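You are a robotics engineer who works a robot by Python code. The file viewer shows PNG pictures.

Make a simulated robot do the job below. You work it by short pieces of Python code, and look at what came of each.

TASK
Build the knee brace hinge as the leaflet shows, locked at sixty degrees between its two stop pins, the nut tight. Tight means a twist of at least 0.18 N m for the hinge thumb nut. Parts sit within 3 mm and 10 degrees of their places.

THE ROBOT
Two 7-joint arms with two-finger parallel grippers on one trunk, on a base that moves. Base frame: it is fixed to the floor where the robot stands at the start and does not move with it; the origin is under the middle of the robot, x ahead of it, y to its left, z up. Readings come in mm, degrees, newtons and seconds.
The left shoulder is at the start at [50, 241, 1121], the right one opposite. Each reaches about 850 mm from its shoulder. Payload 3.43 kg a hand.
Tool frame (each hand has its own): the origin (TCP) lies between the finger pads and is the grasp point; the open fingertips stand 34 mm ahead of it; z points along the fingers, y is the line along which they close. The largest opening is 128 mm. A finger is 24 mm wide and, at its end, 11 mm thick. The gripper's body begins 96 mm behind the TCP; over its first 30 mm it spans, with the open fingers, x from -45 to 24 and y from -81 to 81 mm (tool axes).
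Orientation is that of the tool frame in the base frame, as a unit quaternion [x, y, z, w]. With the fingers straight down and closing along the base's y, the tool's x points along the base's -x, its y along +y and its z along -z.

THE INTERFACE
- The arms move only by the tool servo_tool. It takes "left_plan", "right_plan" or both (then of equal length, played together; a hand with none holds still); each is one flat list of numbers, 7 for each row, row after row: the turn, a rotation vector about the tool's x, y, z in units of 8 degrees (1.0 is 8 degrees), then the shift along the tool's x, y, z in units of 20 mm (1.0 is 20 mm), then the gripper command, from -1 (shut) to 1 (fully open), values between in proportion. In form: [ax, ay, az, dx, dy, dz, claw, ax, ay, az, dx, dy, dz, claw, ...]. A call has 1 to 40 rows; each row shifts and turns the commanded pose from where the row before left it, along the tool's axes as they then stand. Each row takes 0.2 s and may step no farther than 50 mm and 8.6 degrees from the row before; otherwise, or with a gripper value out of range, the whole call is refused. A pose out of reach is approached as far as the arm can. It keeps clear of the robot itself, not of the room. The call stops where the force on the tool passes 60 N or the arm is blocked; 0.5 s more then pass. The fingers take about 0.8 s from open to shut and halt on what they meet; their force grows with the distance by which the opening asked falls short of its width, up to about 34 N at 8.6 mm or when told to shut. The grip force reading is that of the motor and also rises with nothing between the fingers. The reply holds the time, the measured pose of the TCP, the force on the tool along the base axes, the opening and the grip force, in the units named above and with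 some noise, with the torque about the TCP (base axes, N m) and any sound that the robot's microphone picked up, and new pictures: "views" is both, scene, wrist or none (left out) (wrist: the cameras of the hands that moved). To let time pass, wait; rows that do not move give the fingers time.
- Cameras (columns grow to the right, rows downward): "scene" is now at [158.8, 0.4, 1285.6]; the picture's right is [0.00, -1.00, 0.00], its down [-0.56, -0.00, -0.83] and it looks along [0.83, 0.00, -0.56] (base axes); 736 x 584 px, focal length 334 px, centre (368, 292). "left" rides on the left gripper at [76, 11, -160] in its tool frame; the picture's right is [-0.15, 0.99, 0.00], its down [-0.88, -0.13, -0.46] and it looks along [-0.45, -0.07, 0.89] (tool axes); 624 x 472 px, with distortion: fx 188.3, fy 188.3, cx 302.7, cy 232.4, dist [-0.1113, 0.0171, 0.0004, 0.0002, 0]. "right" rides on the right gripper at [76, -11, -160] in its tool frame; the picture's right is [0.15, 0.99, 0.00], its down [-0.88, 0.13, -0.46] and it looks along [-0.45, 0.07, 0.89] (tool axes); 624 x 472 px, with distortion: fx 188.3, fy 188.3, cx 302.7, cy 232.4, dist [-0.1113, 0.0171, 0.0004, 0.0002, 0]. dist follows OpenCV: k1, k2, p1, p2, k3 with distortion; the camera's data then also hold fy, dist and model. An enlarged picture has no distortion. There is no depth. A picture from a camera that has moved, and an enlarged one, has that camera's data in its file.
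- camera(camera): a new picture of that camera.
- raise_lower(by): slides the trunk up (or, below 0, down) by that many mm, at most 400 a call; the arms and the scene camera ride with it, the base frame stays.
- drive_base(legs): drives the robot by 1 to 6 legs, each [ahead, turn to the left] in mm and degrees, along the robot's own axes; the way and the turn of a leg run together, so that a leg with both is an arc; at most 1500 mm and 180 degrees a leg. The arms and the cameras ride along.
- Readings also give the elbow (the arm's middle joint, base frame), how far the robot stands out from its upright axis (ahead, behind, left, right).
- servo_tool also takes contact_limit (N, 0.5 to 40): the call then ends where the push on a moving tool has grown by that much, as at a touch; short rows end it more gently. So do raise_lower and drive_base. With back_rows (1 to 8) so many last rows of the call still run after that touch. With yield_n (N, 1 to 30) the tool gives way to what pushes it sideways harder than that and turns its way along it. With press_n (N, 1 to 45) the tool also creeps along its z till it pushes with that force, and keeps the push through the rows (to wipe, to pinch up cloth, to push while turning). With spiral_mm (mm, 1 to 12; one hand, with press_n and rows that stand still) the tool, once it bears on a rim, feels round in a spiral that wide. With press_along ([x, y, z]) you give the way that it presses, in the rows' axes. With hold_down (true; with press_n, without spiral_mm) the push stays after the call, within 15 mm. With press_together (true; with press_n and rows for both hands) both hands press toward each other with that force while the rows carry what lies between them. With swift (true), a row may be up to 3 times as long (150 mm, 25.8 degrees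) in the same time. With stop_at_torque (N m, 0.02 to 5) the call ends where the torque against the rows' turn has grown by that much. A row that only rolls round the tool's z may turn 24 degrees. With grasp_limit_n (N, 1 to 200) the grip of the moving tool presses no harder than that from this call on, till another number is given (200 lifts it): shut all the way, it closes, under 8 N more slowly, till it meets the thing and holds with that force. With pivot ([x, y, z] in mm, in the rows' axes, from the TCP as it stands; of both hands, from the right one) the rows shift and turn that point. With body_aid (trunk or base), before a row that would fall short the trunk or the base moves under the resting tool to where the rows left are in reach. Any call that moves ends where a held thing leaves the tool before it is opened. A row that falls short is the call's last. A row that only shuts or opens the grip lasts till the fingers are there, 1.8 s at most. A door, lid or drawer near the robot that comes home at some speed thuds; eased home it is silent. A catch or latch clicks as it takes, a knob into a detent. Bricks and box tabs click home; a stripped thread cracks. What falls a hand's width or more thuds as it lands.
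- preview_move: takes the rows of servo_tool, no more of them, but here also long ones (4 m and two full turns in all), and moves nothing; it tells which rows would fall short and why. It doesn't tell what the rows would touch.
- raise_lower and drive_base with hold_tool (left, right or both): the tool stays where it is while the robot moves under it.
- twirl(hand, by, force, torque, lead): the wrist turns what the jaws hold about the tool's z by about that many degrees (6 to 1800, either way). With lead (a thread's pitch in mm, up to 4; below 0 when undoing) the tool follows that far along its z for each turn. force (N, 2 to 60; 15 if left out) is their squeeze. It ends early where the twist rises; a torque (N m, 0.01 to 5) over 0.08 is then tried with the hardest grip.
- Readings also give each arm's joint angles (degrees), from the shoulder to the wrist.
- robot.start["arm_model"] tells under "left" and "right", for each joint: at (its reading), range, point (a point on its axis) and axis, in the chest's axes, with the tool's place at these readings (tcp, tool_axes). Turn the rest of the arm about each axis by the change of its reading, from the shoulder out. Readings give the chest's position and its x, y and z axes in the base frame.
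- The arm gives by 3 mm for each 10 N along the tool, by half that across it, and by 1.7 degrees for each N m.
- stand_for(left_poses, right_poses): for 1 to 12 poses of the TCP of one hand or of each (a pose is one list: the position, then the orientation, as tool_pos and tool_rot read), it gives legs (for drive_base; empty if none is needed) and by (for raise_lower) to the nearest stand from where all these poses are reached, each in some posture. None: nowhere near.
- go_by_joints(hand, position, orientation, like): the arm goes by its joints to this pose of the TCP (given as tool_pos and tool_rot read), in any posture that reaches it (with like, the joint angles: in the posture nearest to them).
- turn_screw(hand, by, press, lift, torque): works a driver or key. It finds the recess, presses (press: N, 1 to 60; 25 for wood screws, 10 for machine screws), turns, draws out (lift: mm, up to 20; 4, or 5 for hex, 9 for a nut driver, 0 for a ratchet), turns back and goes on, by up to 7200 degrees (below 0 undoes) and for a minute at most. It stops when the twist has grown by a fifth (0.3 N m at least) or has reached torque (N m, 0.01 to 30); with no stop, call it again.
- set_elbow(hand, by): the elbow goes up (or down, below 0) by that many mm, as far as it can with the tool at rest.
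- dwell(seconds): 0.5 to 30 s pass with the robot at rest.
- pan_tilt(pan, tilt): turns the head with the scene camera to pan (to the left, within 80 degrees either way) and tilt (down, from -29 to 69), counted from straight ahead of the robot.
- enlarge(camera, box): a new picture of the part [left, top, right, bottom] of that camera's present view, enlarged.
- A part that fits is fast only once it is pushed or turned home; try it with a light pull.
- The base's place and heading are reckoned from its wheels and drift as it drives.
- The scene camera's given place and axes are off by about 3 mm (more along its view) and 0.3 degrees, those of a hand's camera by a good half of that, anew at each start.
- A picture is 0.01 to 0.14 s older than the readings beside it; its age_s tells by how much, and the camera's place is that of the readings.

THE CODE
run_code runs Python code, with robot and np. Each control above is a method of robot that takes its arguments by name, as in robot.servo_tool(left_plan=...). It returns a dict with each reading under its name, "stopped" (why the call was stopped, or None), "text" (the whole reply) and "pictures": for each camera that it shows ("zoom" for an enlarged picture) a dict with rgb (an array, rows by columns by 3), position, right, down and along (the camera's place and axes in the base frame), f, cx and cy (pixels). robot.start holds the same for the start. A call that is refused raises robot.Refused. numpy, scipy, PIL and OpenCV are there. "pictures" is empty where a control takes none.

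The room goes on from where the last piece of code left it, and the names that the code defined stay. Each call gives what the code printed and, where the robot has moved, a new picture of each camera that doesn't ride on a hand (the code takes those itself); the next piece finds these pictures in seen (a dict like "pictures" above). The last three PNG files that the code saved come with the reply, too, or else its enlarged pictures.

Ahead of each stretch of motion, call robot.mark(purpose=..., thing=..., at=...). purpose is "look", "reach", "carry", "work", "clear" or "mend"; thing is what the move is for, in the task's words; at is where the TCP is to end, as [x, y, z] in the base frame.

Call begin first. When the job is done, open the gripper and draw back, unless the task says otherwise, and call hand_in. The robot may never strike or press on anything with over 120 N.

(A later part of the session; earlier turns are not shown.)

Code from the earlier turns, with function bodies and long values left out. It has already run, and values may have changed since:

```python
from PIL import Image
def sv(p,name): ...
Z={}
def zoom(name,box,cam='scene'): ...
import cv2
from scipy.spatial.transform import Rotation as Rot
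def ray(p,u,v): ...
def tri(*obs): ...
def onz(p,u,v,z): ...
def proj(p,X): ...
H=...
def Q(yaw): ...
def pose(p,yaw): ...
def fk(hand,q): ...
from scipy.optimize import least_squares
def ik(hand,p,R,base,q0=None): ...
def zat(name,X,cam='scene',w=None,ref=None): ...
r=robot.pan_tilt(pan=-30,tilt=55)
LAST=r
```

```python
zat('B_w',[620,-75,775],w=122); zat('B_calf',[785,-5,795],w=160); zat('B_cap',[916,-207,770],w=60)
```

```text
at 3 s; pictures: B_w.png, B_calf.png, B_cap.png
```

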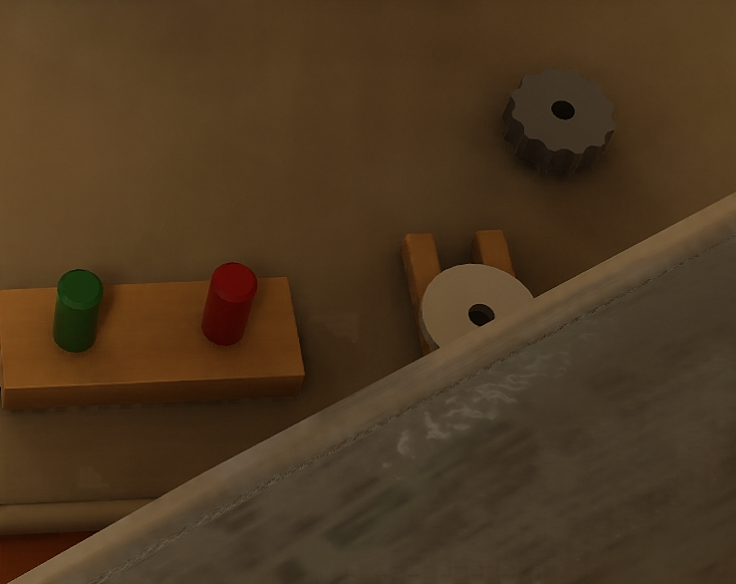

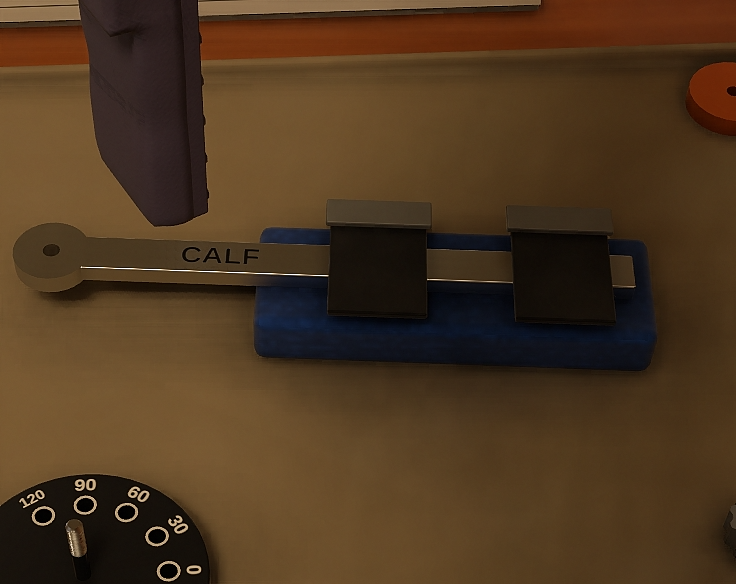

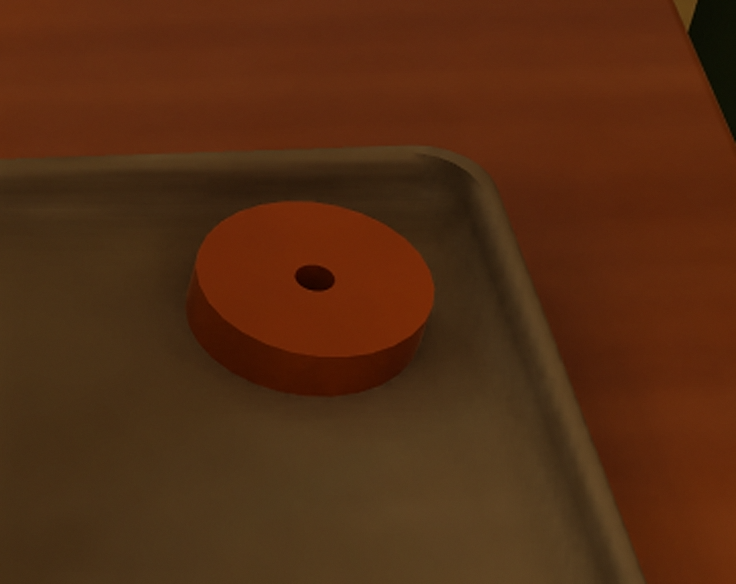

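```python
OB={
'washer':[('R1_w',276,167),('L1_w',161.5,174),('B_w',481.5,315)],
'nut':[('R1_w',129.5,243.5),('L1_w',110.5,259.5),('B_w',563,110)],
'red':[('R1_w',410.5,275.5),('L1_w',251,217),('B_w',234,281)],
'green':[('R1_w',488,331),('L1_w',326,240.5),('B_w',79.5,287.5)],
'h-30':[('R1_hub',310.5,142),('L1_w',491.5,336),('B_hub',482,323.5)],
'h0':[('R1_hub',282,163),('L1_w',484.5,356),('B_hub',505.5,245)],
'h30':[('R1_hub',269,194.5),('L1_w',490.5,379.5),('B_hub',481,172)],
'h60':[('R1_hub',274,226),('L1_w',507.5,400.5),('B_hub',416,121)],
'h90':[('R1_hub',295,250.5),('L1_w',531,413),('B_hub',328.5,105)],
'h120':[('R1_hub',326.5,261),('L1_w',555,414),('B_hub',240,128.5)],
'top':[('R1_hub',342.5,228),('L1_w',504,385),('B_hub',306,148)],
'eye':[('R1_hub',175.5,453),('B_calf',50.5,250)]}
for k,o in OB.items():
    print(k,tri(*o), '| RL',tri(*o[:2]))
```

```text
washer (array([ 601.76, -103.35,  784.56]), [2.52, 2.87, 3.81]) | RL (array([ 601.26, -106.75,  780.13]), [1.05, 1.05])
nut (array([ 662.21, -141.4 ,  788.04]), [2.67, 2.54, 3.79]) | RL (array([ 662.39, -145.29,  783.46]), [0.79, 0.79])
red (array([604.07, -34.31, 809.17]), [2.57, 3.0, 3.97]) | RL (array([603.55, -37.13, 805.03]), [1.17, 1.17])
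green (array([605.69,   4.8 , 808.67]), [2.76, 2.92, 4.22]) | RL (array([605.13,   2.19, 804.36]), [0.98, 0.98])
h-30 (array([643.85,  85.19, 790.12]), [2.29, 2.07, 3.39]) | RL (array([643.73,  83.52, 786.72]), [0.64, 0.64])
h0 (array([658.98,  80.38, 789.95]), [2.45, 2.06, 3.57]) | RL (array([658.97,  78.58, 786.38]), [0.56, 0.56])
h30 (array([674.47,  83.87, 789.95]), [2.33, 1.99, 3.41]) | RL (array([674.58,  82.13, 786.58]), [0.6, 0.6])
h60 (array([686.26,  94.59, 789.9 ]), [2.44, 1.68, 3.4]) | RL (array([686.47,  92.89, 786.58]), [0.32, 0.32])
h90 (array([691.18, 109.75, 789.68]), [2.39, 1.68, 3.36]) | RL (array([691.41, 108.17, 786.39]), [0.32, 0.32])
h120 (array([687.64, 125.24, 789.33]), [2.36, 1.82, 3.41]) | RL (array([687.83, 123.78, 785.94]), [0.4, 0.4])
top (array([660.19, 110.84, 821.52]), [2.18, 2.13, 3.32]) | RL (array([660.2 , 109.34, 818.4 ]), [0.75, 0.75])
eye (array([813.82, 120.65, 799.11]), [3.15, 3.15]) | RL (array([813.82, 120.65, 799.11]), [3.15, 3.15])
at 3 s; pictures: none, as the robot has not moved
```

```python
from scipy.spatial.transform import Slerp
from scipy.interpolate import CubicSpline
GR={'right':128.,'left':128.}
CMD={}
def claw(w): return float(np.clip(w/64-1,-1,1))
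def cur(h): return np.array(LAST[h+'_tool_pos'],float),Rot.from_quat(LAST[h+'_tool_rot'])
def brief(r,h='right'):
    R=Rot.from_quat(r[h+'_tool_rot']);e=(R*Rot.from_quat([0,1,0,0]).inv()).as_euler('zyx',degrees=True)
    print(h,'t',r['clock'],'pos',r[h+'_tool_pos'],'yaw,ry,rx',e.round(2),'F',r[h+'_force'],'T',r[h+'_ft_torque'],'w',r[h+'_width'],'gf',r[h+'_grip_force'],'stop',r['stopped'])
def rows_from(p0,R0,P,Rs,W):
    out=[];p,R=p0,R0
    for q,Rq,w in zip(P,Rs,W):
        a=(R.inv()*Rq).as_rotvec(degrees=True)/8; d=R.inv().apply(q-p)/20
        out+=[float(x) for x in a]+[float(x) for x in d]+[claw(w)];p,R=q,Rq
    return out
def path(h,goal,Rg=None,via=(),w=None,step=36,astep=7.5,start=None,rspan=(0,1),wspan=(0,.7),nmin=2):
    p0,R0=start if start is not None else cur(h)
    Rg=R0 if Rg is None else Rg
    pts=np.array([p0]+[np.array(v,float) for v in via]+[np.array(goal,float)])
    for _ in range(4 if len(pts)>2 else 0):   # round the corners
        n=[pts[0]]
        for i in range(len(pts)-1):
            if i>0:n.append(.75*pts[i]+.25*pts[i+1])
            if i<len(pts)-2:n.append(.25*pts[i]+.75*pts[i+1])
        pts=np.array(n+[pts[-1]])
    s=np.r_[0,np.cumsum(np.linalg.norm(np.diff(pts,axis=0),axis=1))+1e-9];L=s[-1]
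    ang=np.degrees((R0.inv()*Rg).magnitude())/(rspan[1]-rspan[0])
    n=int(min(40,max(nmin,np.ceil(1.5*L/step),np.ceil(1.5*ang/astep))))
    t=np.arange(1,n+1)/n;u=3*t*t-2*t**3
    P=np.stack([np.interp(u*L,s,pts[:,k]) for k in range(3)],1)
    sl=Slerp([0,1],Rot.concatenate([R0,Rg]));Rs=[sl(float(np.clip((x-rspan[0])/(rspan[1]-rspan[0]),0,1))) for x in u]
    w1=GR[h] if w is None else w
    W=[GR[h]+(w1-GR[h])*float(np.clip((x-wspan[0])/(wspan[1]-wspan[0]),0,1)) for x in t]
    return rows_from(p0,R0,P,Rs,W),w1,(np.array(goal,float),Rg)
def servo(h,rows,**kw):
    global LAST
    r=robot.servo_tool(**{h+'_plan':rows},**kw);LAST=r;GR[h]=(rows[-1]+1)*64;brief(r,h);return r
def go(h,goal,Rg=None,kw={},pre=True,**a):
    rows,w1,c=path(h,goal,Rg,**a)
    r=servo(h,rows,**kw);CMD[h]=c;return r
def pv(h,goal,Rg=None,**a):
    rows,_,_=path(h,goal,Rg,**a);print(len(rows)//7,robot.preview_move(**{h+'_plan':rows})['text'])
def mark(pu,th,at): robot.mark(purpose=pu,thing=th,at=[round(float(x),1) for x in at])
TP={'1':cur('right')}
pv('right',[601,-106,855],Q(-3),via=[[601,-100,930]],w=46)
for p,y in [([916,-195,812],-10),([795,30,830],-95),([660,109,860],-34)]:
    pv('right',p,Q(y))
```

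```text
12 every row is in reach
20 every row is in reach
24 every row is in reach
12 every row is in reach
at 3 s; pictures: scene
```

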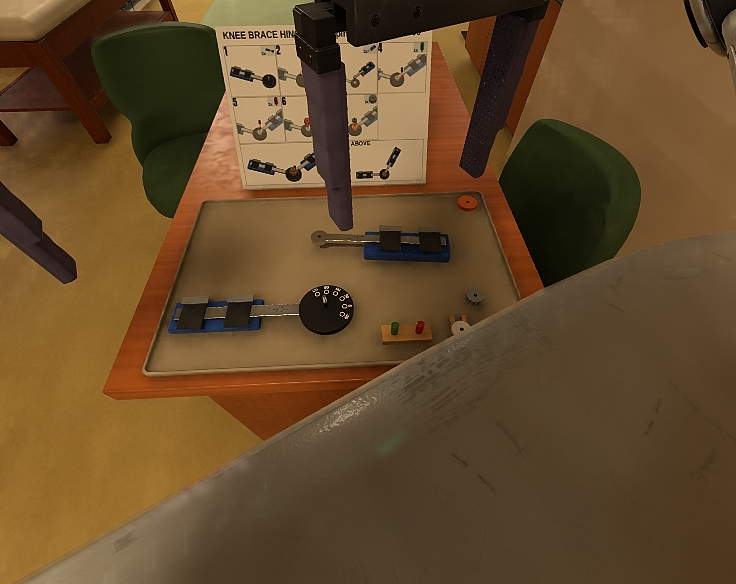

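```python
p,R=cur('right')
zat('R1_fa',p+R.apply([0,-64,34]),'right',w=60);zat('R1_fb',p+R.apply([0,64,34]),'right',w=60);zat('R1_cap',[916,-195,780],'right',w=104)
zat('L1_cap',[860,-100,780],'left',w=130); zat('L1_hub',[720,110,790],'left',w=104)
mark('reach','washer',[601,-106,811])
r=go('right',[601,-106,850],Q(-3),via=[[601,-100,930]],w=46); print(r['text'])
TP['2']=cur('right')
p=robot.camera(camera='right')['pictures']['right'];Z['right2']=p;sv(p,'right2.png')
zat('R2_w',[601,-106,800],'right',w=104);zat('R2_hub',[660,109,790],'right',w=104)
```

```text
right t 6.1 pos [598.8, -107.2, 850.1] yaw,ry,rx [-2.98 -0.23 -0.12] F [-0.3, 0.8, -0.8] T [-0.01, 0.01, -0.01] w 45.9 gf 0.1 stop None
clock: 6.1
left_tool_pos: [528.5, 370.6, 1066.7]
left_tool_rot: [-0.216, 0.977, 0.0, 0.001]
left_force: [0.2, 0.8, -0.1]
left_ft_torque: [-0.04, 0.0, 0.0]
left_width: 128.1
left_grip_force: 0.0
left_joint angles: [114.1, 39.7, -86.5, 103.3, -67.1, 103.6, -113.0]
left_elbow: [298.0, 549.7, 1222.6]
right_tool_pos: [598.8, -107.2, 850.1]
right_tool_rot: [0.026, 1.0, -0.001, 0.002]
right_force: [-0.3, 0.8, -0.8]
right_ft_torque: [-0.01, 0.01, -0.01]
right_width: 45.9
right_grip_force: 0.1
right_joint angles: [82.7, 82.8, -91.6, 142.9, -97.9, 85.5, -91.8]
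right_elbow: [552.4, -407.5, 1112.9]
right joints allow a turn about the tool's z of: [260.0, -80.0]
trunk travel left (down, up): [-292.0, 109.0]
robot x, y, heading: [227.5, 50.7, 25.0]
stands out: [454.0, 280.0, 485.0, 607.0]
chest position: [225.6, 48.5, 1120.6]
chest axes: [[0.9081, 0.4189, 0.0], [-0.4189, 0.9081, 0.0], [0.0, 0.0, 1.0]]
head pan, tilt: [-29.9, 54.9]
at 6 s; pictures: scene, right2.png, R2_w.png, R2_hub.png
```

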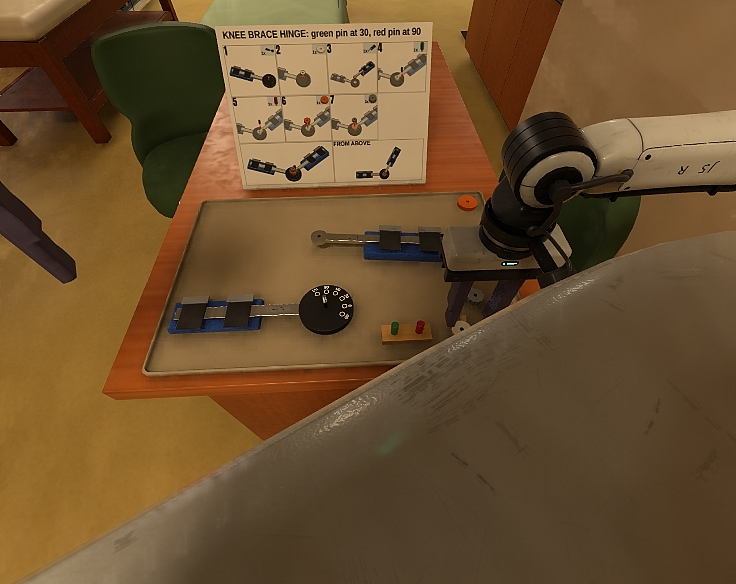

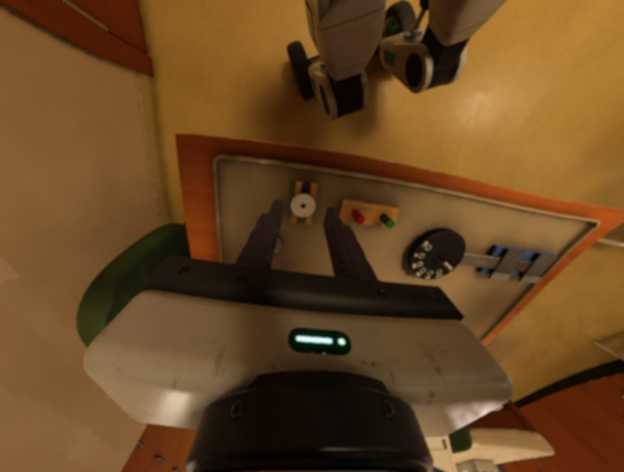

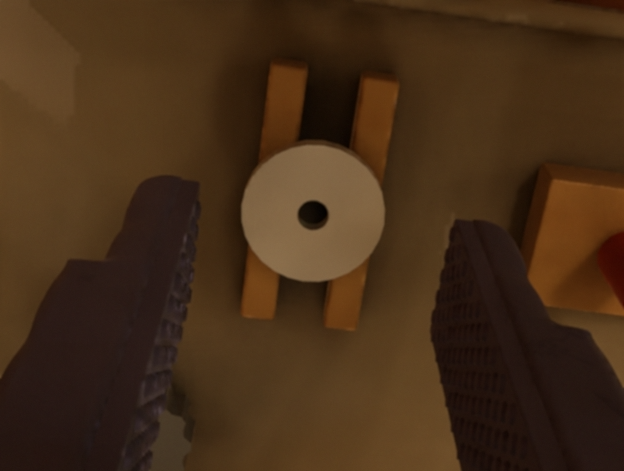

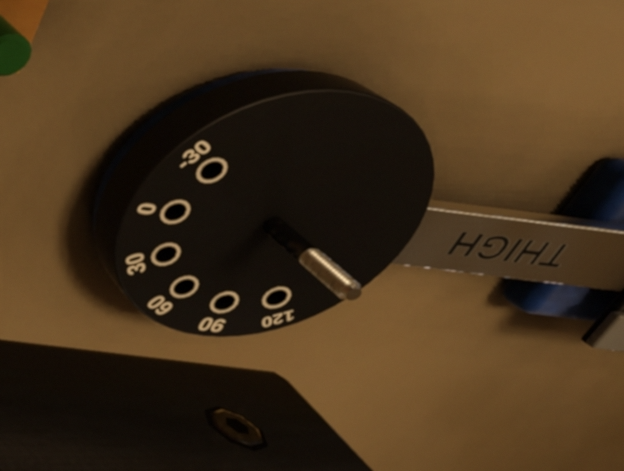

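```python
zat('R2_pins',[604,-18,790],'right',w=104)
zat('L2_w',[601,-106,805],'left',w=70); zat('C_w',[601,-106,805],w=80)
for k,n in [('1','R1_w'),('2','R2_w')]:
    p,R=TP[k];c=Z[n];print(R.inv().apply(c['position']-p),R.inv().apply(c['along'])*1000,R.inv().apply(c['right'])*1000)
p=np.array(robot.start['right_tool_pos']);R=Rot.from_quat(robot.start['right_tool_rot']);c=Z['Rz'];print(R.inv().apply(c['position']-p),R.inv().apply(c['along'])*1000,R.inv().apply(c['right'])*1000)
def overlay(n,pts,out=None,lines=(),scale=1):
    im=np.ascontiguousarray(Z[n]['rgb']).astype('uint8').copy()
    im=np.clip(255*(im/255.)**0.65,0,255).astype('uint8')
    if scale!=1: im=cv2.resize(im,None,fx=scale,fy=scale,interpolation=cv2.INTER_CUBIC)
    f=lambda X:tuple(int(round(x*16)) for x in (proj(n,X)*scale-0.5))
    for X in pts: cv2.circle(im,f(X),32,(0,255,255),-1,cv2.LINE_AA,4)
    for L in lines:
        for a,b in zip(L[:-1],L[1:]): cv2.line(im,f(a),f(b),(0,255,0),1,cv2.LINE_AA,4)
    if out: Image.fromarray(im).save(out)
    return im
def fingers(tp,w):
    p,R=tp;L=[]
    for s in (-1,1):
        L.append([p+R.apply([x,s*(w/2+y),34]) for x,y in [(12,0),(12,11),(-12,11),(-12,0),(12,0)]])
        L.append([p+R.apply([12,s*w/2,z]) for z in (34,0)]);L.append([p+R.apply([-12,s*w/2,z]) for z in (34,0)])
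    return L
a=overlay('R1_fa',[],lines=fingers(TP['1'],128));b=overlay('R1_fb',[],lines=fingers(TP['1'],128))
Image.fromarray(np.hstack([a,b])).save('o1.png')
overlay('R2_w',[],'o2.png',fingers(TP['2'],45.9),2)
a=overlay('L2_w',[],lines=fingers(TP['2'],45.9));b=overlay('C_w',[],lines=fingers(TP['2'],45.9))
Image.fromarray(np.hstack([a,b[:a.shape[0]]])).save('o3.png')
print(tri(('R1_w',276,167),('R2_w',313,214.5)))
for k,uv in {'h-30':(211.5,170),'h0':(175,211.5),'h30':(165.5,254),'h60':(184,286.5),'h90':(224,302),'h120':(276.5,297.5)}.items(): print(k,tri(OB[k][0],('R2_hub',*uv)))
```

```text
[  77.3   -11.48 -160.71] [-451.27   64.11  890.05] [145.28 989.39   2.34]
[  75.12  -10.55 -160.39] [-451.17   66.    890.01] [144.52 989.53  -0.16]
[  77.02  -11.78 -158.77] [-452.48   64.92  889.43] [145.9  989.3    2.17]
(array([ 601.81, -106.05,  783.09]), [0.08, 0.08])
h-30 (array([645.05,  83.8 , 785.6 ]), [0.45, 0.45])
h0 (array([659.98,  78.66, 785.98]), [0.38, 0.38])
h30 (array([675.82,  82.43, 785.45]), [0.33, 0.33])
h60 (array([687.48,  93.15, 785.4 ]), [0.34, 0.34])
h90 (array([692.5 , 108.51, 785.07]), [0.35, 0.35])
h120 (array([688.84, 123.89, 785.39]), [0.46, 0.46])
at 6 s; pictures: o1.png, o2.png, o3.png
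```

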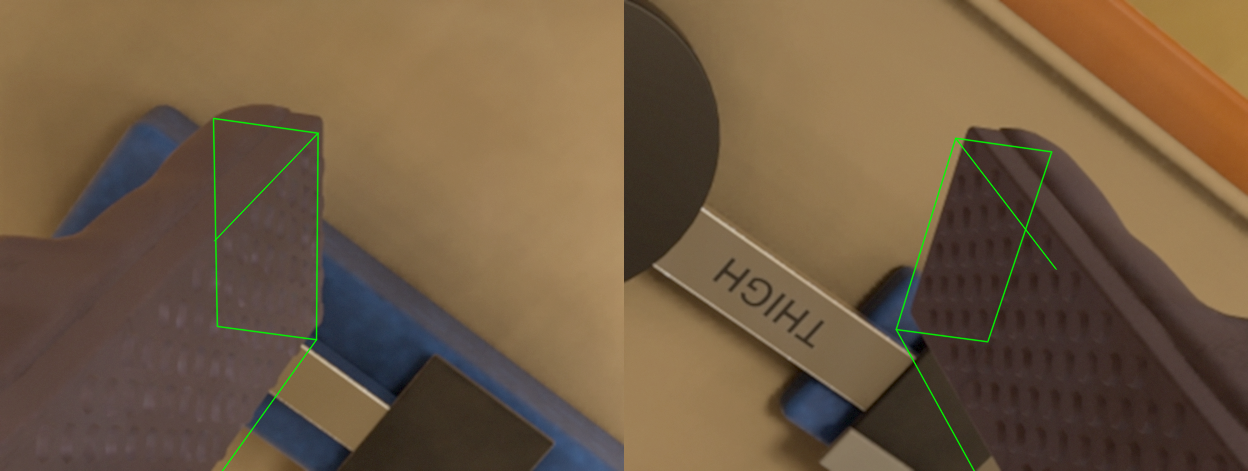

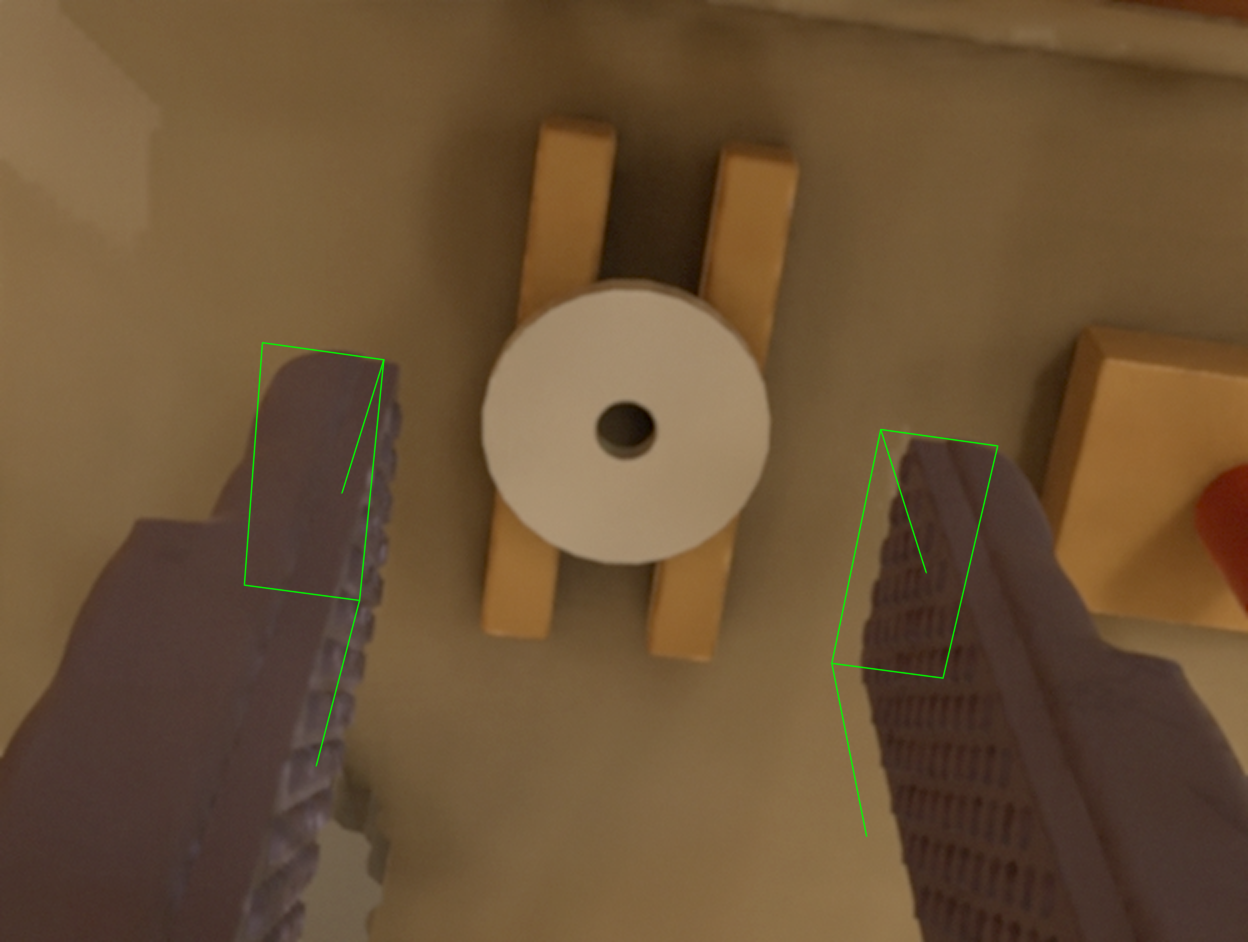

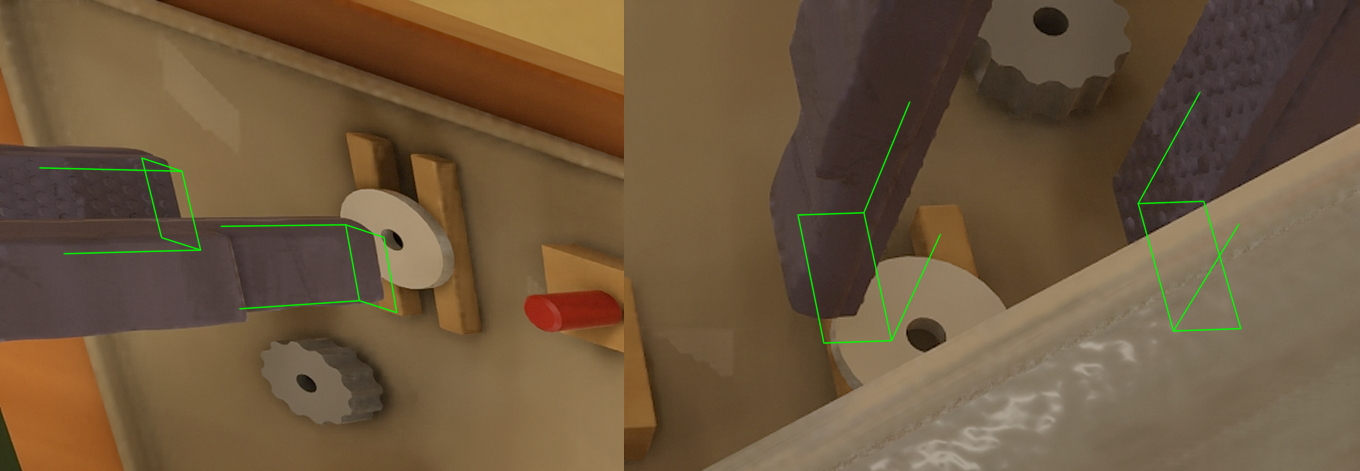

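```python
from scipy.ndimage import map_coordinates,gaussian_filter,gaussian_filter1d
def projN(p,X):
    D=X-p['position'];z=D@p['along'];return np.stack([p['cx']+p['f']*(D@p['right'])/z,p['cy']+p['f']*(D@p['down'])/z],-1)
def circ(n,uv,z,r,dr=1.2,mode='edge',arc=None,it=3,ret=False):
    """fit a level circle near pixel uv on plane z. mode: ridge, up (brighter outside), down, edge"""
    p=Z[n];im=p['rgb'].astype(float);c=onz(p,*uv,z)
    th=np.radians(np.arange(0,360,4) if arc is None else np.concatenate([np.arange(a,b,3) for a,b in arc]))
    for _ in range(it):
        rr=np.linspace(r-dr,r+dr,61)
        X=c+np.stack([np.outer(np.cos(th),rr),np.outer(np.sin(th),rr),np.zeros((len(th),61))],-1)
        U=projN(p,X)-0.5
        I=np.stack([map_coordinates(gaussian_filter(im[...,k],0.7),[U[...,1],U[...,0]],order=3,mode='nearest') for k in range(3)],-1)
        G=np.gradient(I,axis=1)
        sc={'ridge':I.sum(-1),'up':G.sum(-1),'down':-G.sum(-1),'edge':np.linalg.norm(G,axis=-1)}[mode]
        k=gaussian_filter1d(sc,1.5,axis=1).argmax(1);P=X[np.arange(len(th)),k,:2]
        s=least_squares(lambda a:np.hypot(P[:,0]-a[0],P[:,1]-a[1])-a[2],[c[0],c[1],r],loss='cauchy',f_scale=.12)
        c=np.array([s.x[0],s.x[1],z]);r=s.x[2]
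    return proj(p,c),c,r,float(np.median(abs(s.fun)))
OBS=[]  # (landmark, view, picture, u, v, sigma_px)
VIEW=lambda n:{'hub':'S0','pins':'S0','calf':'S0','Lz':'L0','Rz':'R0'}.get(n) or {'A':'S0','B':'S1','C':'S2','L2':'L1'}.get(n.split('_')[0],n.split('_')[0])
def add(l,n,uv,s): OBS.append((l,VIEW(n),n,float(uv[0]),float(uv[1]),s))
R2H={'h-30':(211.5,170),'h0':(175,211.5),'h30':(165.5,254),'h60':(184,286.5),'h90':(224,302),'h120':(276.5,297.5)}
for k in R2H:
    for n,u,v in OB[k]+[('R2_hub',*R2H[k]),('hub',*H[k[1:]][0]),('Lz',*H[k[1:]][1])]:
        uv,c,r_,e=circ(n,(u,v),786,3.9,1.1,'ridge');add(k,n,uv,.4)
        if k=='h30':print(k,n,uv,(u,v),round(r_,2),round(e,2))
for n,u,v in OB['washer'][:2]+[('R2_w',313,214),('pins',504,326),('Rz',190,228)]:
    uv,c,r_,e=circ(n,(u,v),780,15.3,1.0,'down');print('washer',n,uv,(u,v),round(r_,2),round(e,2),circ(n,(u,v),780,3.3,.7,'up'))
for n,u,v in OB['nut']+[('pins',605,167)]:
    print('nut',n,(u,v),circ(n,(u,v),783,3.1,.7,'up'))
for n in ['R1_cap','L1_cap','R2_pins']: sv(Z[n],n+'.png')
```

```text
h30 R1_hub [269.39 194.56] (269, 194.5) 3.74 0.0
h30 L1_w [490.64 379.5 ] (490.5, 379.5) 3.81 0.04
h30 B_hub [480.93 171.54] (481, 172) 3.83 0.07
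h30 R2_hub [165.92 254.45] (165.5, 254) 3.73 0.0
h30 hub [523.31 229.62] (523, 230) 3.79 0.03
h30 Lz [355.13 272.73] (355, 272.5) 3.77 0.0
washer R1_w [276.53 167.37] (276, 167) 15.98 0.06 (array([276.4 , 167.47]), array([ 602.4 , -106.31,  780.  ]), np.float64(3.2070584887561293), 0.02314865934521393)
washer L1_w [161.38 174.25] (161.5, 174) 15.95 0.04 (array([161.37, 174.32]), array([ 600.56, -107.1 ,  780.  ]), np.float64(3.42845335292879), 0.02459950000071398)
washer R2_w [313.02 215.37] (313, 214) 15.67 0.03 (array([313.09, 215.5 ]), array([ 603.07, -105.85,  780.  ]), np.float64(3.333956581693372), 0.021861635005266056)
washer pins [504.43 326.71] (504, 326) 15.89 0.03 (array([504.4 , 326.65]), array([ 599.76, -108.86,  780.  ]), np.float64(3.471105968922068), 0.021728002155727344)
washer Rz [190.19 228.78] (190, 228) 15.82 0.03 (array([190.25, 228.98]), array([ 591.49, -114.22,  780.  ]), np.float64(3.1994459464986957), 0.023255708543420406)
nut R1_w (129.5, 243.5) (array([129.68, 243.75]), array([ 663.38, -145.13,  783.  ]), np.float64(3.063182014742175), 0.02227625742639283)
nut L1_w (110.5, 259.5) (array([110.47, 259.53]), array([ 661.92, -145.82,  783.  ]), np.float64(3.196130454709797), 0.04416615632776799)
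nut B_w (563, 110) (array([563.03, 110.1 ]), array([ 668.57, -141.4 ,  783.  ]), np.float64(3.2599593472841875), 0.023733512081076213)
nut pins (605, 167) (array([605.01, 167.16]), array([ 660.85, -148.33,  783.  ]), np.float64(3.2766195826329283), 0.02385588288388374)
at 6 s; pictures: R1_cap.png, L1_cap.png, R2_pins.png
```

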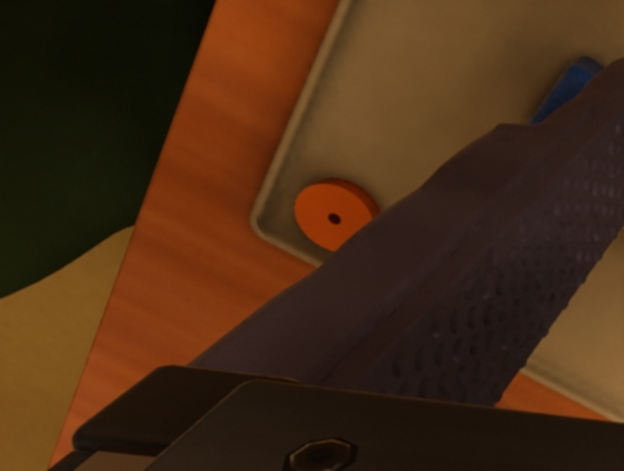

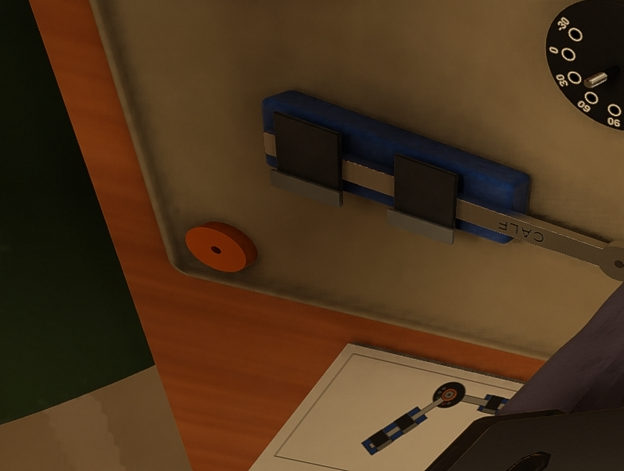

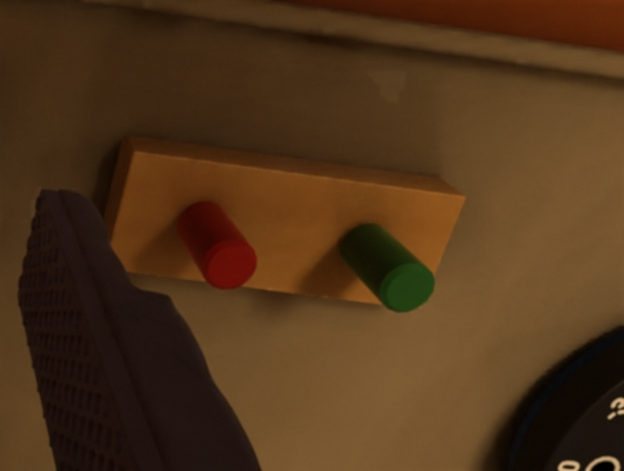

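```python
for n,u,v in OB['washer'][:2]+[('R2_w',313,214),('pins',504,326),('Rz',190,228)]:
    add('washer',n,circ(n,(u,v),780,15.7,.8,'down')[0],.4)
add('washer','B_w',(481.5,315),1)
for n,u,v in OB['nut']+[('pins',605,167)]: add('nut',n,circ(n,(u,v),783,3.1,.7,'up')[0],.4)
for n,u,v in [('R1_cap',334.5,218.5),('L1_cap',215.5,250),('B_cap',315,278),('A_cap',368,292)]: add('cap',n,circ(n,(u,v),780,3.2,.8,'up')[0],.4)
for n,u,v in OB['eye']+[('L1_cap',619,264),('A_eye',197,258)]:
    uv=circ(n,(u,v),796,3.3,.7,'edge')[0];print(n,u,v,uv);add('eye',n,uv if n!='L1_cap' else (u,v),.8)
for l,ex in [('red',[('R2_pins',231,266),('pins',264,255),('Lz',59,201),('Rz',364,295)]),('green',[('R2_pins',407,287),('pins',125,249),('Lz',148,194),('Rz',459,310)]),('top',[('hub',351,153),('Lz',404.5,287),('R2_hub',353,294)])]:
    for n,u,v in OB[l]+ex: add(l,n,(u,v),1.5)
def BA(show=True):
    global LM,VC
    ls=sorted({o[0] for o in OBS});vs=sorted({o[1] for o in OBS})
    X0=np.array([tri(*[(o[2],o[3],o[4]) for o in OBS if o[0]==l and o[1][1:]!='0'])[0] for l in ls])
    li=np.array([ls.index(o[0]) for o in OBS]);vi=np.array([vs.index(o[1]) for o in OBS])
    C=np.array([Z[o[2]]['position'] for o in OBS]);A=np.array([[Z[o[2]][k] for k in('right','down','along')] for o in OBS])
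    K=np.array([[Z[o[2]][k] for k in('f','cx','cy')] for o in OBS]);U=np.array([o[3:6] for o in OBS])
    Av={o[1]:A[i] for i,o in enumerate(OBS)};Cv={o[1]:C[i] for i,o in enumerate(OBS)}
    nl,nv=len(ls),len(vs);hi=[ls.index(k) for k in R2H]
    def un(x): return x[:3*nl].reshape(-1,3)+X0,x[3*nl:3*nl+6*nv].reshape(-1,6),x[3*nl+6*nv:-3].reshape(3,6),x[-3:]
    def f(x):
        X,V,M,B=un(x);D=X[li]-C-V[vi,:3];D=Rot.from_rotvec(V[vi,3:],degrees=True).inv().apply(D);D=np.einsum('nij,nj->ni',A,D)
        e=np.c_[K[:,1]+K[:,0]*D[:,0]/D[:,2]-U[:,0],K[:,2]+K[:,0]*D[:,1]/D[:,2]-U[:,1]]/U[:,2:3]
        pr=[]
        for j,v in enumerate(vs):
            m=M['RLS'.index(v[0])];d=V[j]-np.r_[Av[v].T@m[:3],Av[v].T@m[3:]]
            if v[1:]=='0': d=d-np.r_[B[0]-np.radians(B[2])*Cv[v][1],B[1]+np.radians(B[2])*Cv[v][0],0,0,0,B[2]]
            pr.append(d/np.array([.6]*3+[.08]*3))
        return np.r_[e.ravel(),np.ravel(pr),(M/np.array([[1.7]*3+[.17]*3]*2+[[3,3,5]+[.3]*3])).ravel(),B/[15,15,1.5],(X[hi,2]-X[hi,2].mean())/.03]
    s=least_squares(f,np.zeros(3*nl+6*nv+21),loss='soft_l1',f_scale=2)
    X,V,M,B=un(s.x);LM=dict(zip(ls,X));VC=dict(zip(vs,V))
    if show:
        for l in ls:print(l,LM[l])
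        for v in vs:print(v,VC[v])
        print(M,B);e=s.fun[:2*len(OBS)].reshape(-1,2);print('rms',e.std(),[(OBS[i][:3],e[i]) for i in range(len(OBS)) if abs(e[i]).max()>2.2])
BA()
def fix(n,v=None):
    p=dict(Z[n]);V=VC[VIEW(n)] if v is None else v;R=Rot.from_rotvec(V[3:],degrees=True);p['position']=p['position']+V[:3]
    for k in('right','down','along'):p[k]=R.apply(p[k])
    return p
def camR(p): 
    return Rot.from_matrix(np.array([p['right'],p['down'],p['along']]).T)
RCT=TP['2'][1].inv()*camR(Z['R2_w'])  # camera->tool
FO=[('R1_fa',323,117,-1,128,0),('R1_fb',346,127,1,128,0),('R2_w',199,182,-1,45.9,0),('R2_w',455,220,1,45.9,0),('R1_fb',288,305,1,128,1),('R2_w',434,322,1,45.9,1),('R1_fa',321,325,-1,128,1)]
def ff(x):
    e=[]
    for n,u,v,s,w,k in FO:
        P=np.array([(x[4] if k==0 else -x[4]),s*(w/2+x[3]),34])-x[:3];D=(Rot.from_rotvec(x[5:8],degrees=True)*RCT).inv().apply(P);p=Z[n]
        e+=[(p['cx']+p['f']*D[0]/D[2]-u)/(1+k),(p['cy']+p['f']*D[1]/D[2]-v)/(1+5*k)]
    return np.r_[e,x[5:8]/.2]
s=least_squares(ff,[76,-11,-160,0,11,0,0,0]);print(s.x,s.fun)
```

```text
R1_hub 175.5 453 [175.2  453.56]
B_calf 50.5 250 [ 51.33 250.19]
L1_cap 619 264 [619.08 264.25]
A_eye 197 258 [197.69 258.18]
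cap [ 912.6  -199.37  773.63]
eye [815.59 120.19 797.32]
green [608.37   3.8  803.39]
h-30 [646.44  85.28 785.48]
h0 [661.7   80.46 785.48]
h120 [690.44 125.67 785.48]
h30 [677.31  83.95 785.48]
h60 [689.1   94.78 785.48]
h90 [693.92 110.06 785.48]
nut [ 666.14 -145.32  780.32]
red [606.65 -35.88 803.8 ]
top [662.83 111.26 817.98]
washer [ 604.49 -106.23  777.53]
L0 [ 5.89  2.5  -1.57 -0.   -0.15  0.72]
L1 [ 1.73  0.65 -1.63  0.08 -0.18  0.08]
R0 [ 8.59  1.17  1.53  0.12 -0.21  0.79]
R1 [ 0.27 -0.69  1.18  0.14 -0.15  0.1 ]
R2 [-0.64 -0.89  1.46  0.06 -0.16  0.11]
S0 [ 3.2  -2.5   0.71  0.16  0.13  0.53]
S1 [-3.06 -2.66  1.5   0.13  0.1  -0.17]
[[-0.64  0.3  -1.35 -0.19  0.09 -0.07]
 [ 0.08  0.75  2.1  -0.15  0.05 -0.04]
 [ 2.98  1.29 -2.92 -0.11  0.01  0.2 ]] [ 6.37 -1.19  0.67]
rms 0.31619654048327944 []
[  75.88  -12.78 -163.25    1.17   11.5     0.1     0.     -0.17] [-0.13  0.45 -0.2  -0.32  0.24  0.46  0.92 -0.62  0.1   0.68 -1.15  1.27 -0.16 -1.69  0.49  0.   -0.87]
at 6 s; pictures: none, as the robot has not moved
```

```python
print('tipR',tri((fix('L2_w'),168,161),(fix('R2_w'),199,182)),'tipL',tri((fix('C_w',VC['S1']),231,316),(fix('R2_w'),455,220)))
print(Z['C_w']['position'],Z['B_w']['position'],Z['L2_w']['position'],Z['L1_w']['position'], proj(fix('C_w',VC['S1']),LM['washer']),proj(fix('L2_w'),LM['washer']))
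def ring(c,r,dz=0,a=(0,360)): return [np.array(c)+[r*np.cos(t),r*np.sin(t),dz] for t in np.radians(np.linspace(*a,49))]
def ov(n,pts=(),lines=(),out=None,scale=1,v=None):
    Z['_']=fix(n,v);return overlay('_',pts,out,lines,scale)
def tick(c,r,az,zs): 
    return [np.array(c)+[r*np.cos(np.radians(az)),r*np.sin(np.radians(az)),-z] for z in zs]
a=ov('A_washer',tick(LM['washer'],16,166,[0,2,4,6,8]))
b=ov('A_nut',tick(LM['nut'],16,164,range(0,20,2)),[ring(LM['nut'],16)])
c=ov('A_cap',tick(LM['cap'],21,165,range(0,14,2)),[ring(LM['cap'],21)])
d=ov('A_eye',tick(LM['eye'],15,190,range(0,12,2)),[ring(LM['eye'],15)])
Image.fromarray(np.vstack([np.hstack([a,b]),np.hstack([c,d])])).save('o1.png')
hp=np.array([LM[k] for k in R2H]);an=np.radians([-30,0,30,60,90,120])
s=least_squares(lambda x:np.r_[x[0]+x[2]*np.cos(an+x[3])-hp[:,0],x[1]+x[2]*np.sin(an+x[3])-hp[:,1]],[660,110,31,-1.6]);print(s.x,np.degrees(s.x[3]),s.fun)
HUB=np.r_[s.x[:2],hp[0,2]];A0=np.degrees(s.x[3])
a=ov('A_hub',tick(HUB,46,192,range(0,24,2))+tick(HUB,3,192,range(0,-36,-2)),[ring(HUB,46)])
b=ov('A_pins',tick(LM['green'],6,180,range(0,30,2)),[ring(LM['red'],6)])
Image.fromarray(np.hstack([a,b])).save('o2.png')
rl=[onz(fix('R2_w'),u,v,774) for u,v in [(270,67),(242,317),(399,80),(355,330)]];print(rl)
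```

```text
tipR (array([ 586.6 , -128.95,  816.31]), [0.15, 0.15]) tipL (array([589.  , -81.32, 816.64]), [0.09, 0.09])
[ 361.7   71.1 1255. ] [ 361.7   71.1 1255.5] [ 454.5  347.5 1226.4] [ 454.5  347.4 1226.4] [302.22 335.16] [392.01 239.74]
[663.02 111.37  30.92  -1.61] -92.45031192719175 [-0.01 -0.    0.01  0.02 -0.01 -0.01 -0.    0.01  0.   -0.   -0.01 -0.  ]
[array([ 573.75, -118.35,  774.  ]), array([ 632.45, -120.37,  774.  ]), array([573.85, -90.78, 774.  ]), array([633.27, -93.42, 774.  ])]
at 6 s; pictures: o1.png, o2.png
```

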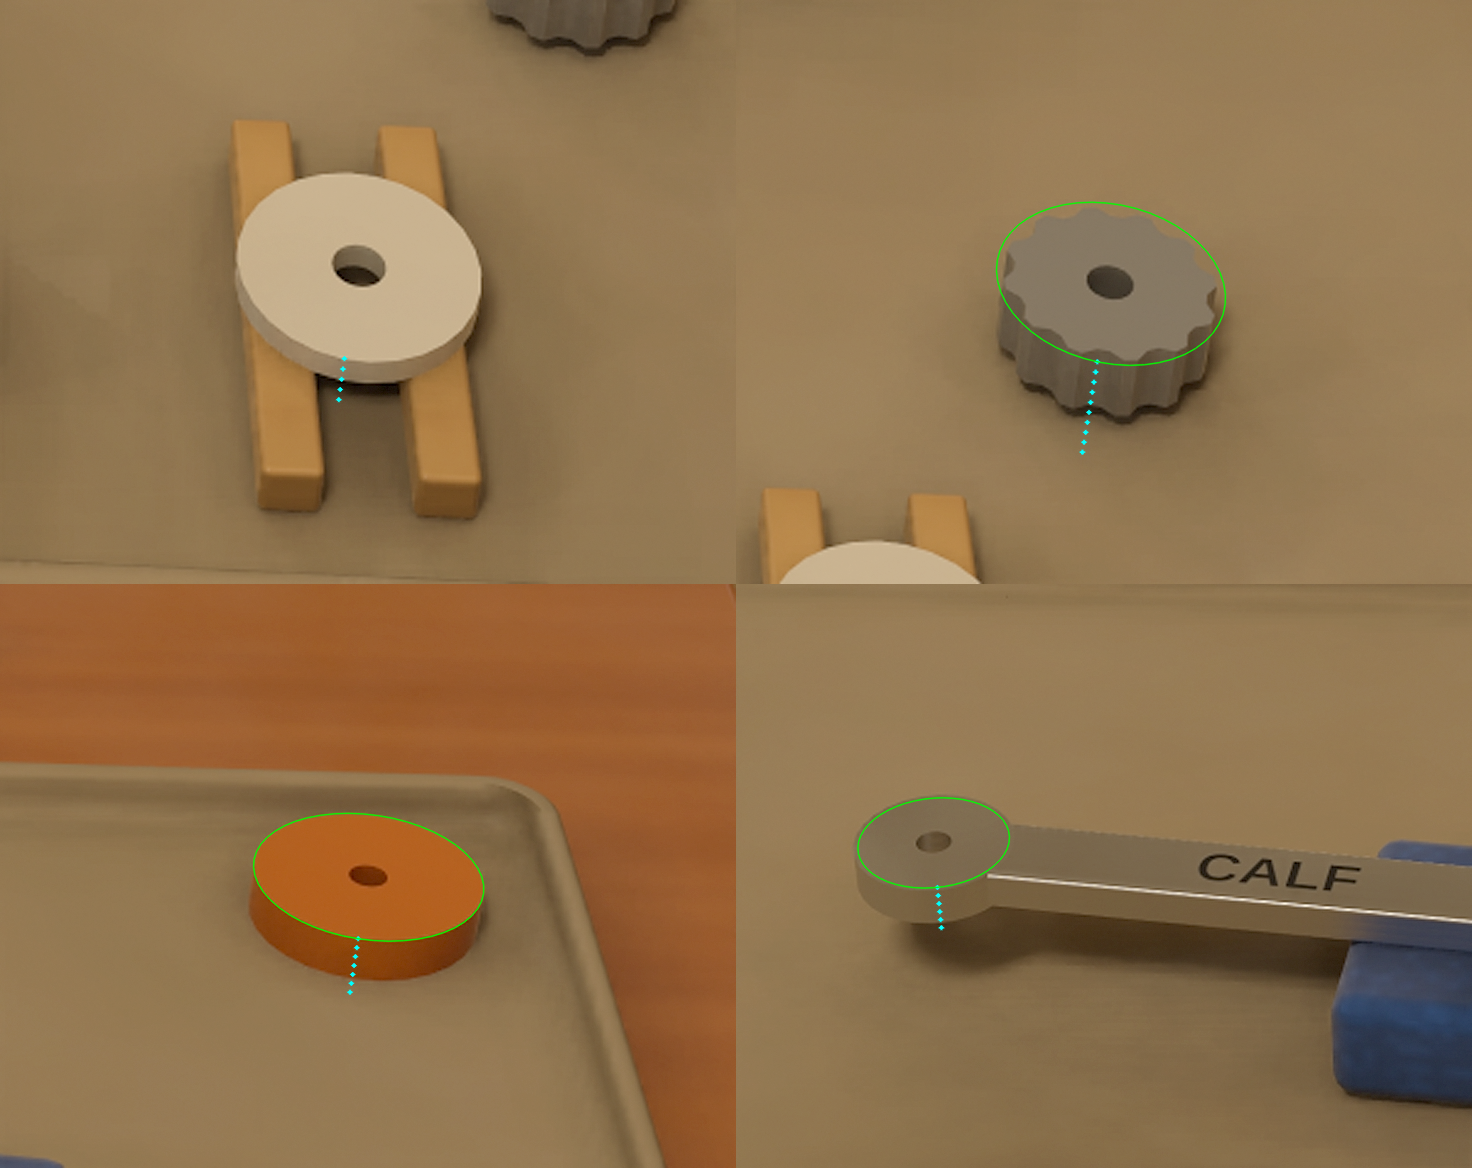

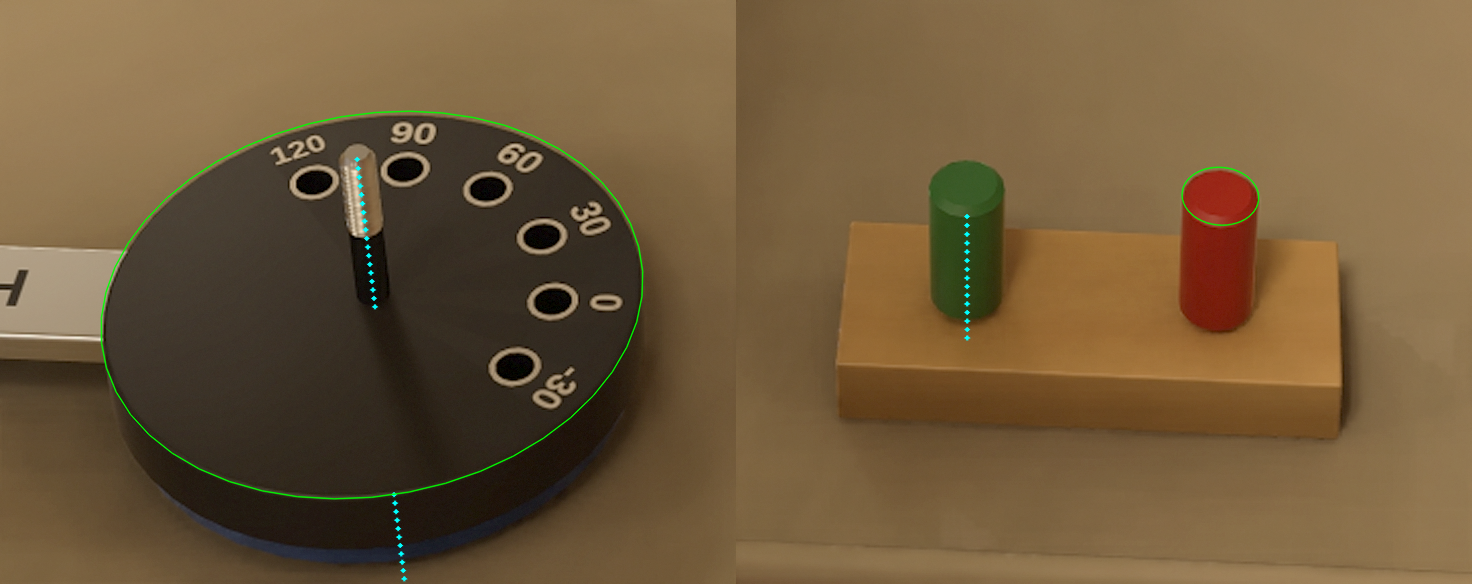

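```python
Rc=camR(fix('R2_w'));TIPC=Rc.inv().apply(np.array([599.3,-105.7,816.5])-fix('R2_w')['position'])  # fingertip centre in camera frame
RCT=TP['2'][1].inv()*Rc;print(TIPC,RCT.apply(TIPC))
def rel(h,d,Rg=None,via=(),**a):
    p,R=cur(h);return go(h,p+np.array(d,float),Rg,via=[p+np.array(v,float) for v in via],**a)
mark('reach','washer',[604,-107.5,806.3])
r=rel('right',[5.2,-0.5,-43.8],via=[[5.2,-0.5,-22]],step=16)
TP['3']=cur('right')
zat('R3_hub',HUB+[0,0,8],'right',w=104);zat('R3_pins',[606,-18,790],'right',w=104);zat('R3_w',LM['washer'],'right',w=90);zat('L3_w',LM['washer'],'left',w=70)
```

```text
[  1.62 -21.12 209.03] [-75.99  13.07 195.44]
right t 7.5 pos [605.3, -107.4, 805.9] yaw,ry,rx [-2.98 -0.34 -0.01] F [0.1, 1.1, 0.6] T [0.0, 0.0, -0.03] w 45.9 gf 0.1 stop None
at 8 s; pictures: scene, R3_pins.png, R3_w.png, L3_w.png
```

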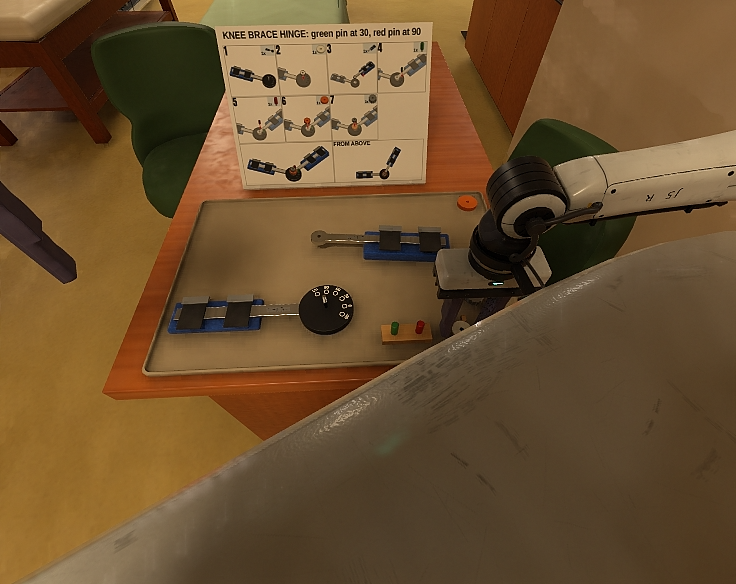

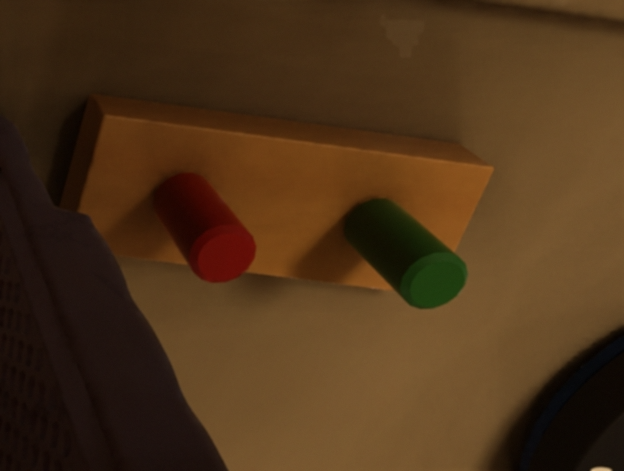

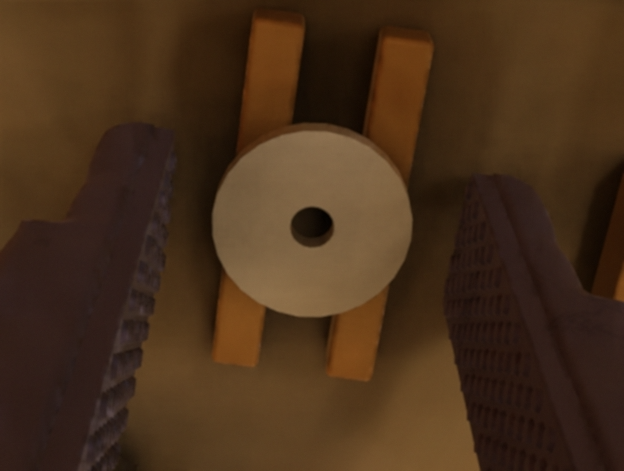

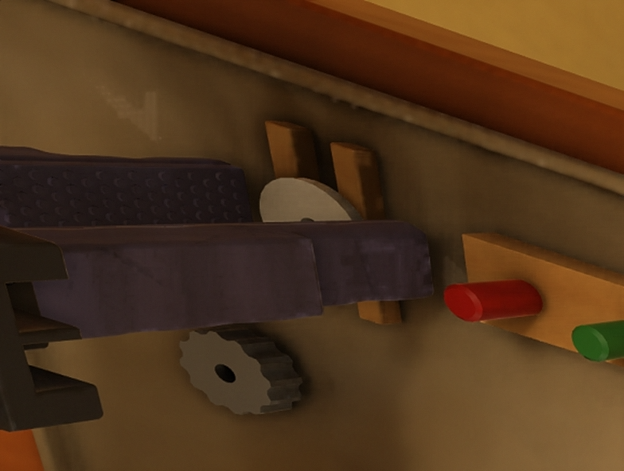

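```python
def addholes(n,keys=None,v=None):
    v=VC[VREF[VIEW(n)[0]]] if v is None else v
    for k in keys or R2H:
        uv0=proj(fix(n,v),LM[k])
        uv,c,r_,e=circ(n,uv0,LM[k][2]-1,3.8,2.0,'ridge',it=3)
        uv,c,r_,e=circ(n,uv,LM[k][2]-1,3.8,.9,'ridge',it=2)
        ok=abs(r_-3.77)<.2 and e<.12
        if ok:add(k,n,uv,.5)
        else:print('skip',k,r_,e)
VREF={'R':'R2','L':'L1','S':'S1'}
def tip(n):
    p=fix(n);Rc=camR(p);Rt=Rc*RCT.inv();return p['position']+Rc.apply(TIPC),Rt
def eul(R): return (R*Rot.from_quat([0,1,0,0]).inv()).as_euler('zyx',degrees=True)
addholes('R3_hub');add('washer','R3_w',circ('R3_w',(312,226),776,15.9,.8,'down')[0],.4)
add('red','R3_pins',(225,257),1.5);add('green','R3_pins',(436,282),1.5)
BA();t,R=tip('R3_w');print('tip',t,eul(R),t-LM['washer'])
```

```text
cap [ 911.94 -199.45  773.53]
eye [814.98 120.04 797.3 ]
green [607.81   3.78 803.48]
h-30 [645.94  85.21 785.5 ]
h0 [661.18  80.39 785.5 ]
h120 [689.92 125.57 785.5 ]
h30 [676.79  83.87 785.5 ]
h60 [688.55  94.69 785.5 ]
h90 [693.39 109.95 785.49]
nut [ 665.59 -145.34  780.31]
red [606.19 -35.9  803.81]
top [662.34 111.18 818.  ]
washer [ 603.95 -106.24  777.54]
L0 [ 5.68  2.43 -1.68  0.   -0.13  0.7 ]
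L1 [ 1.54  0.52 -1.76  0.08 -0.16  0.06]
R0 [ 8.65  1.49  1.58  0.11 -0.16  0.76]
R1 [ 0.17 -0.38  1.2   0.11 -0.1   0.08]
R2 [-0.94 -0.85  1.58  0.05 -0.11  0.1 ]
R3 [ 0.32  0.09  1.29  0.06 -0.14  0.08]
S0 [ 3.02 -2.39  0.78  0.16  0.15  0.51]
S1 [-3.22 -2.56  1.52  0.12  0.13 -0.19]
[[-0.3   0.47 -1.3  -0.14  0.08 -0.05]
 [ 0.02  0.53  2.11 -0.14  0.04 -0.03]
 [ 2.88  1.36 -3.05 -0.14  0.03  0.21]] [ 6.33 -1.21  0.67]
rms 0.3111564426128969 []
tip [ 604.41 -106.08  773.05] [-2.94 -0.3  -0.06] [ 0.46  0.16 -4.5 ]
at 8 s; pictures: none, as the robot has not moved
```

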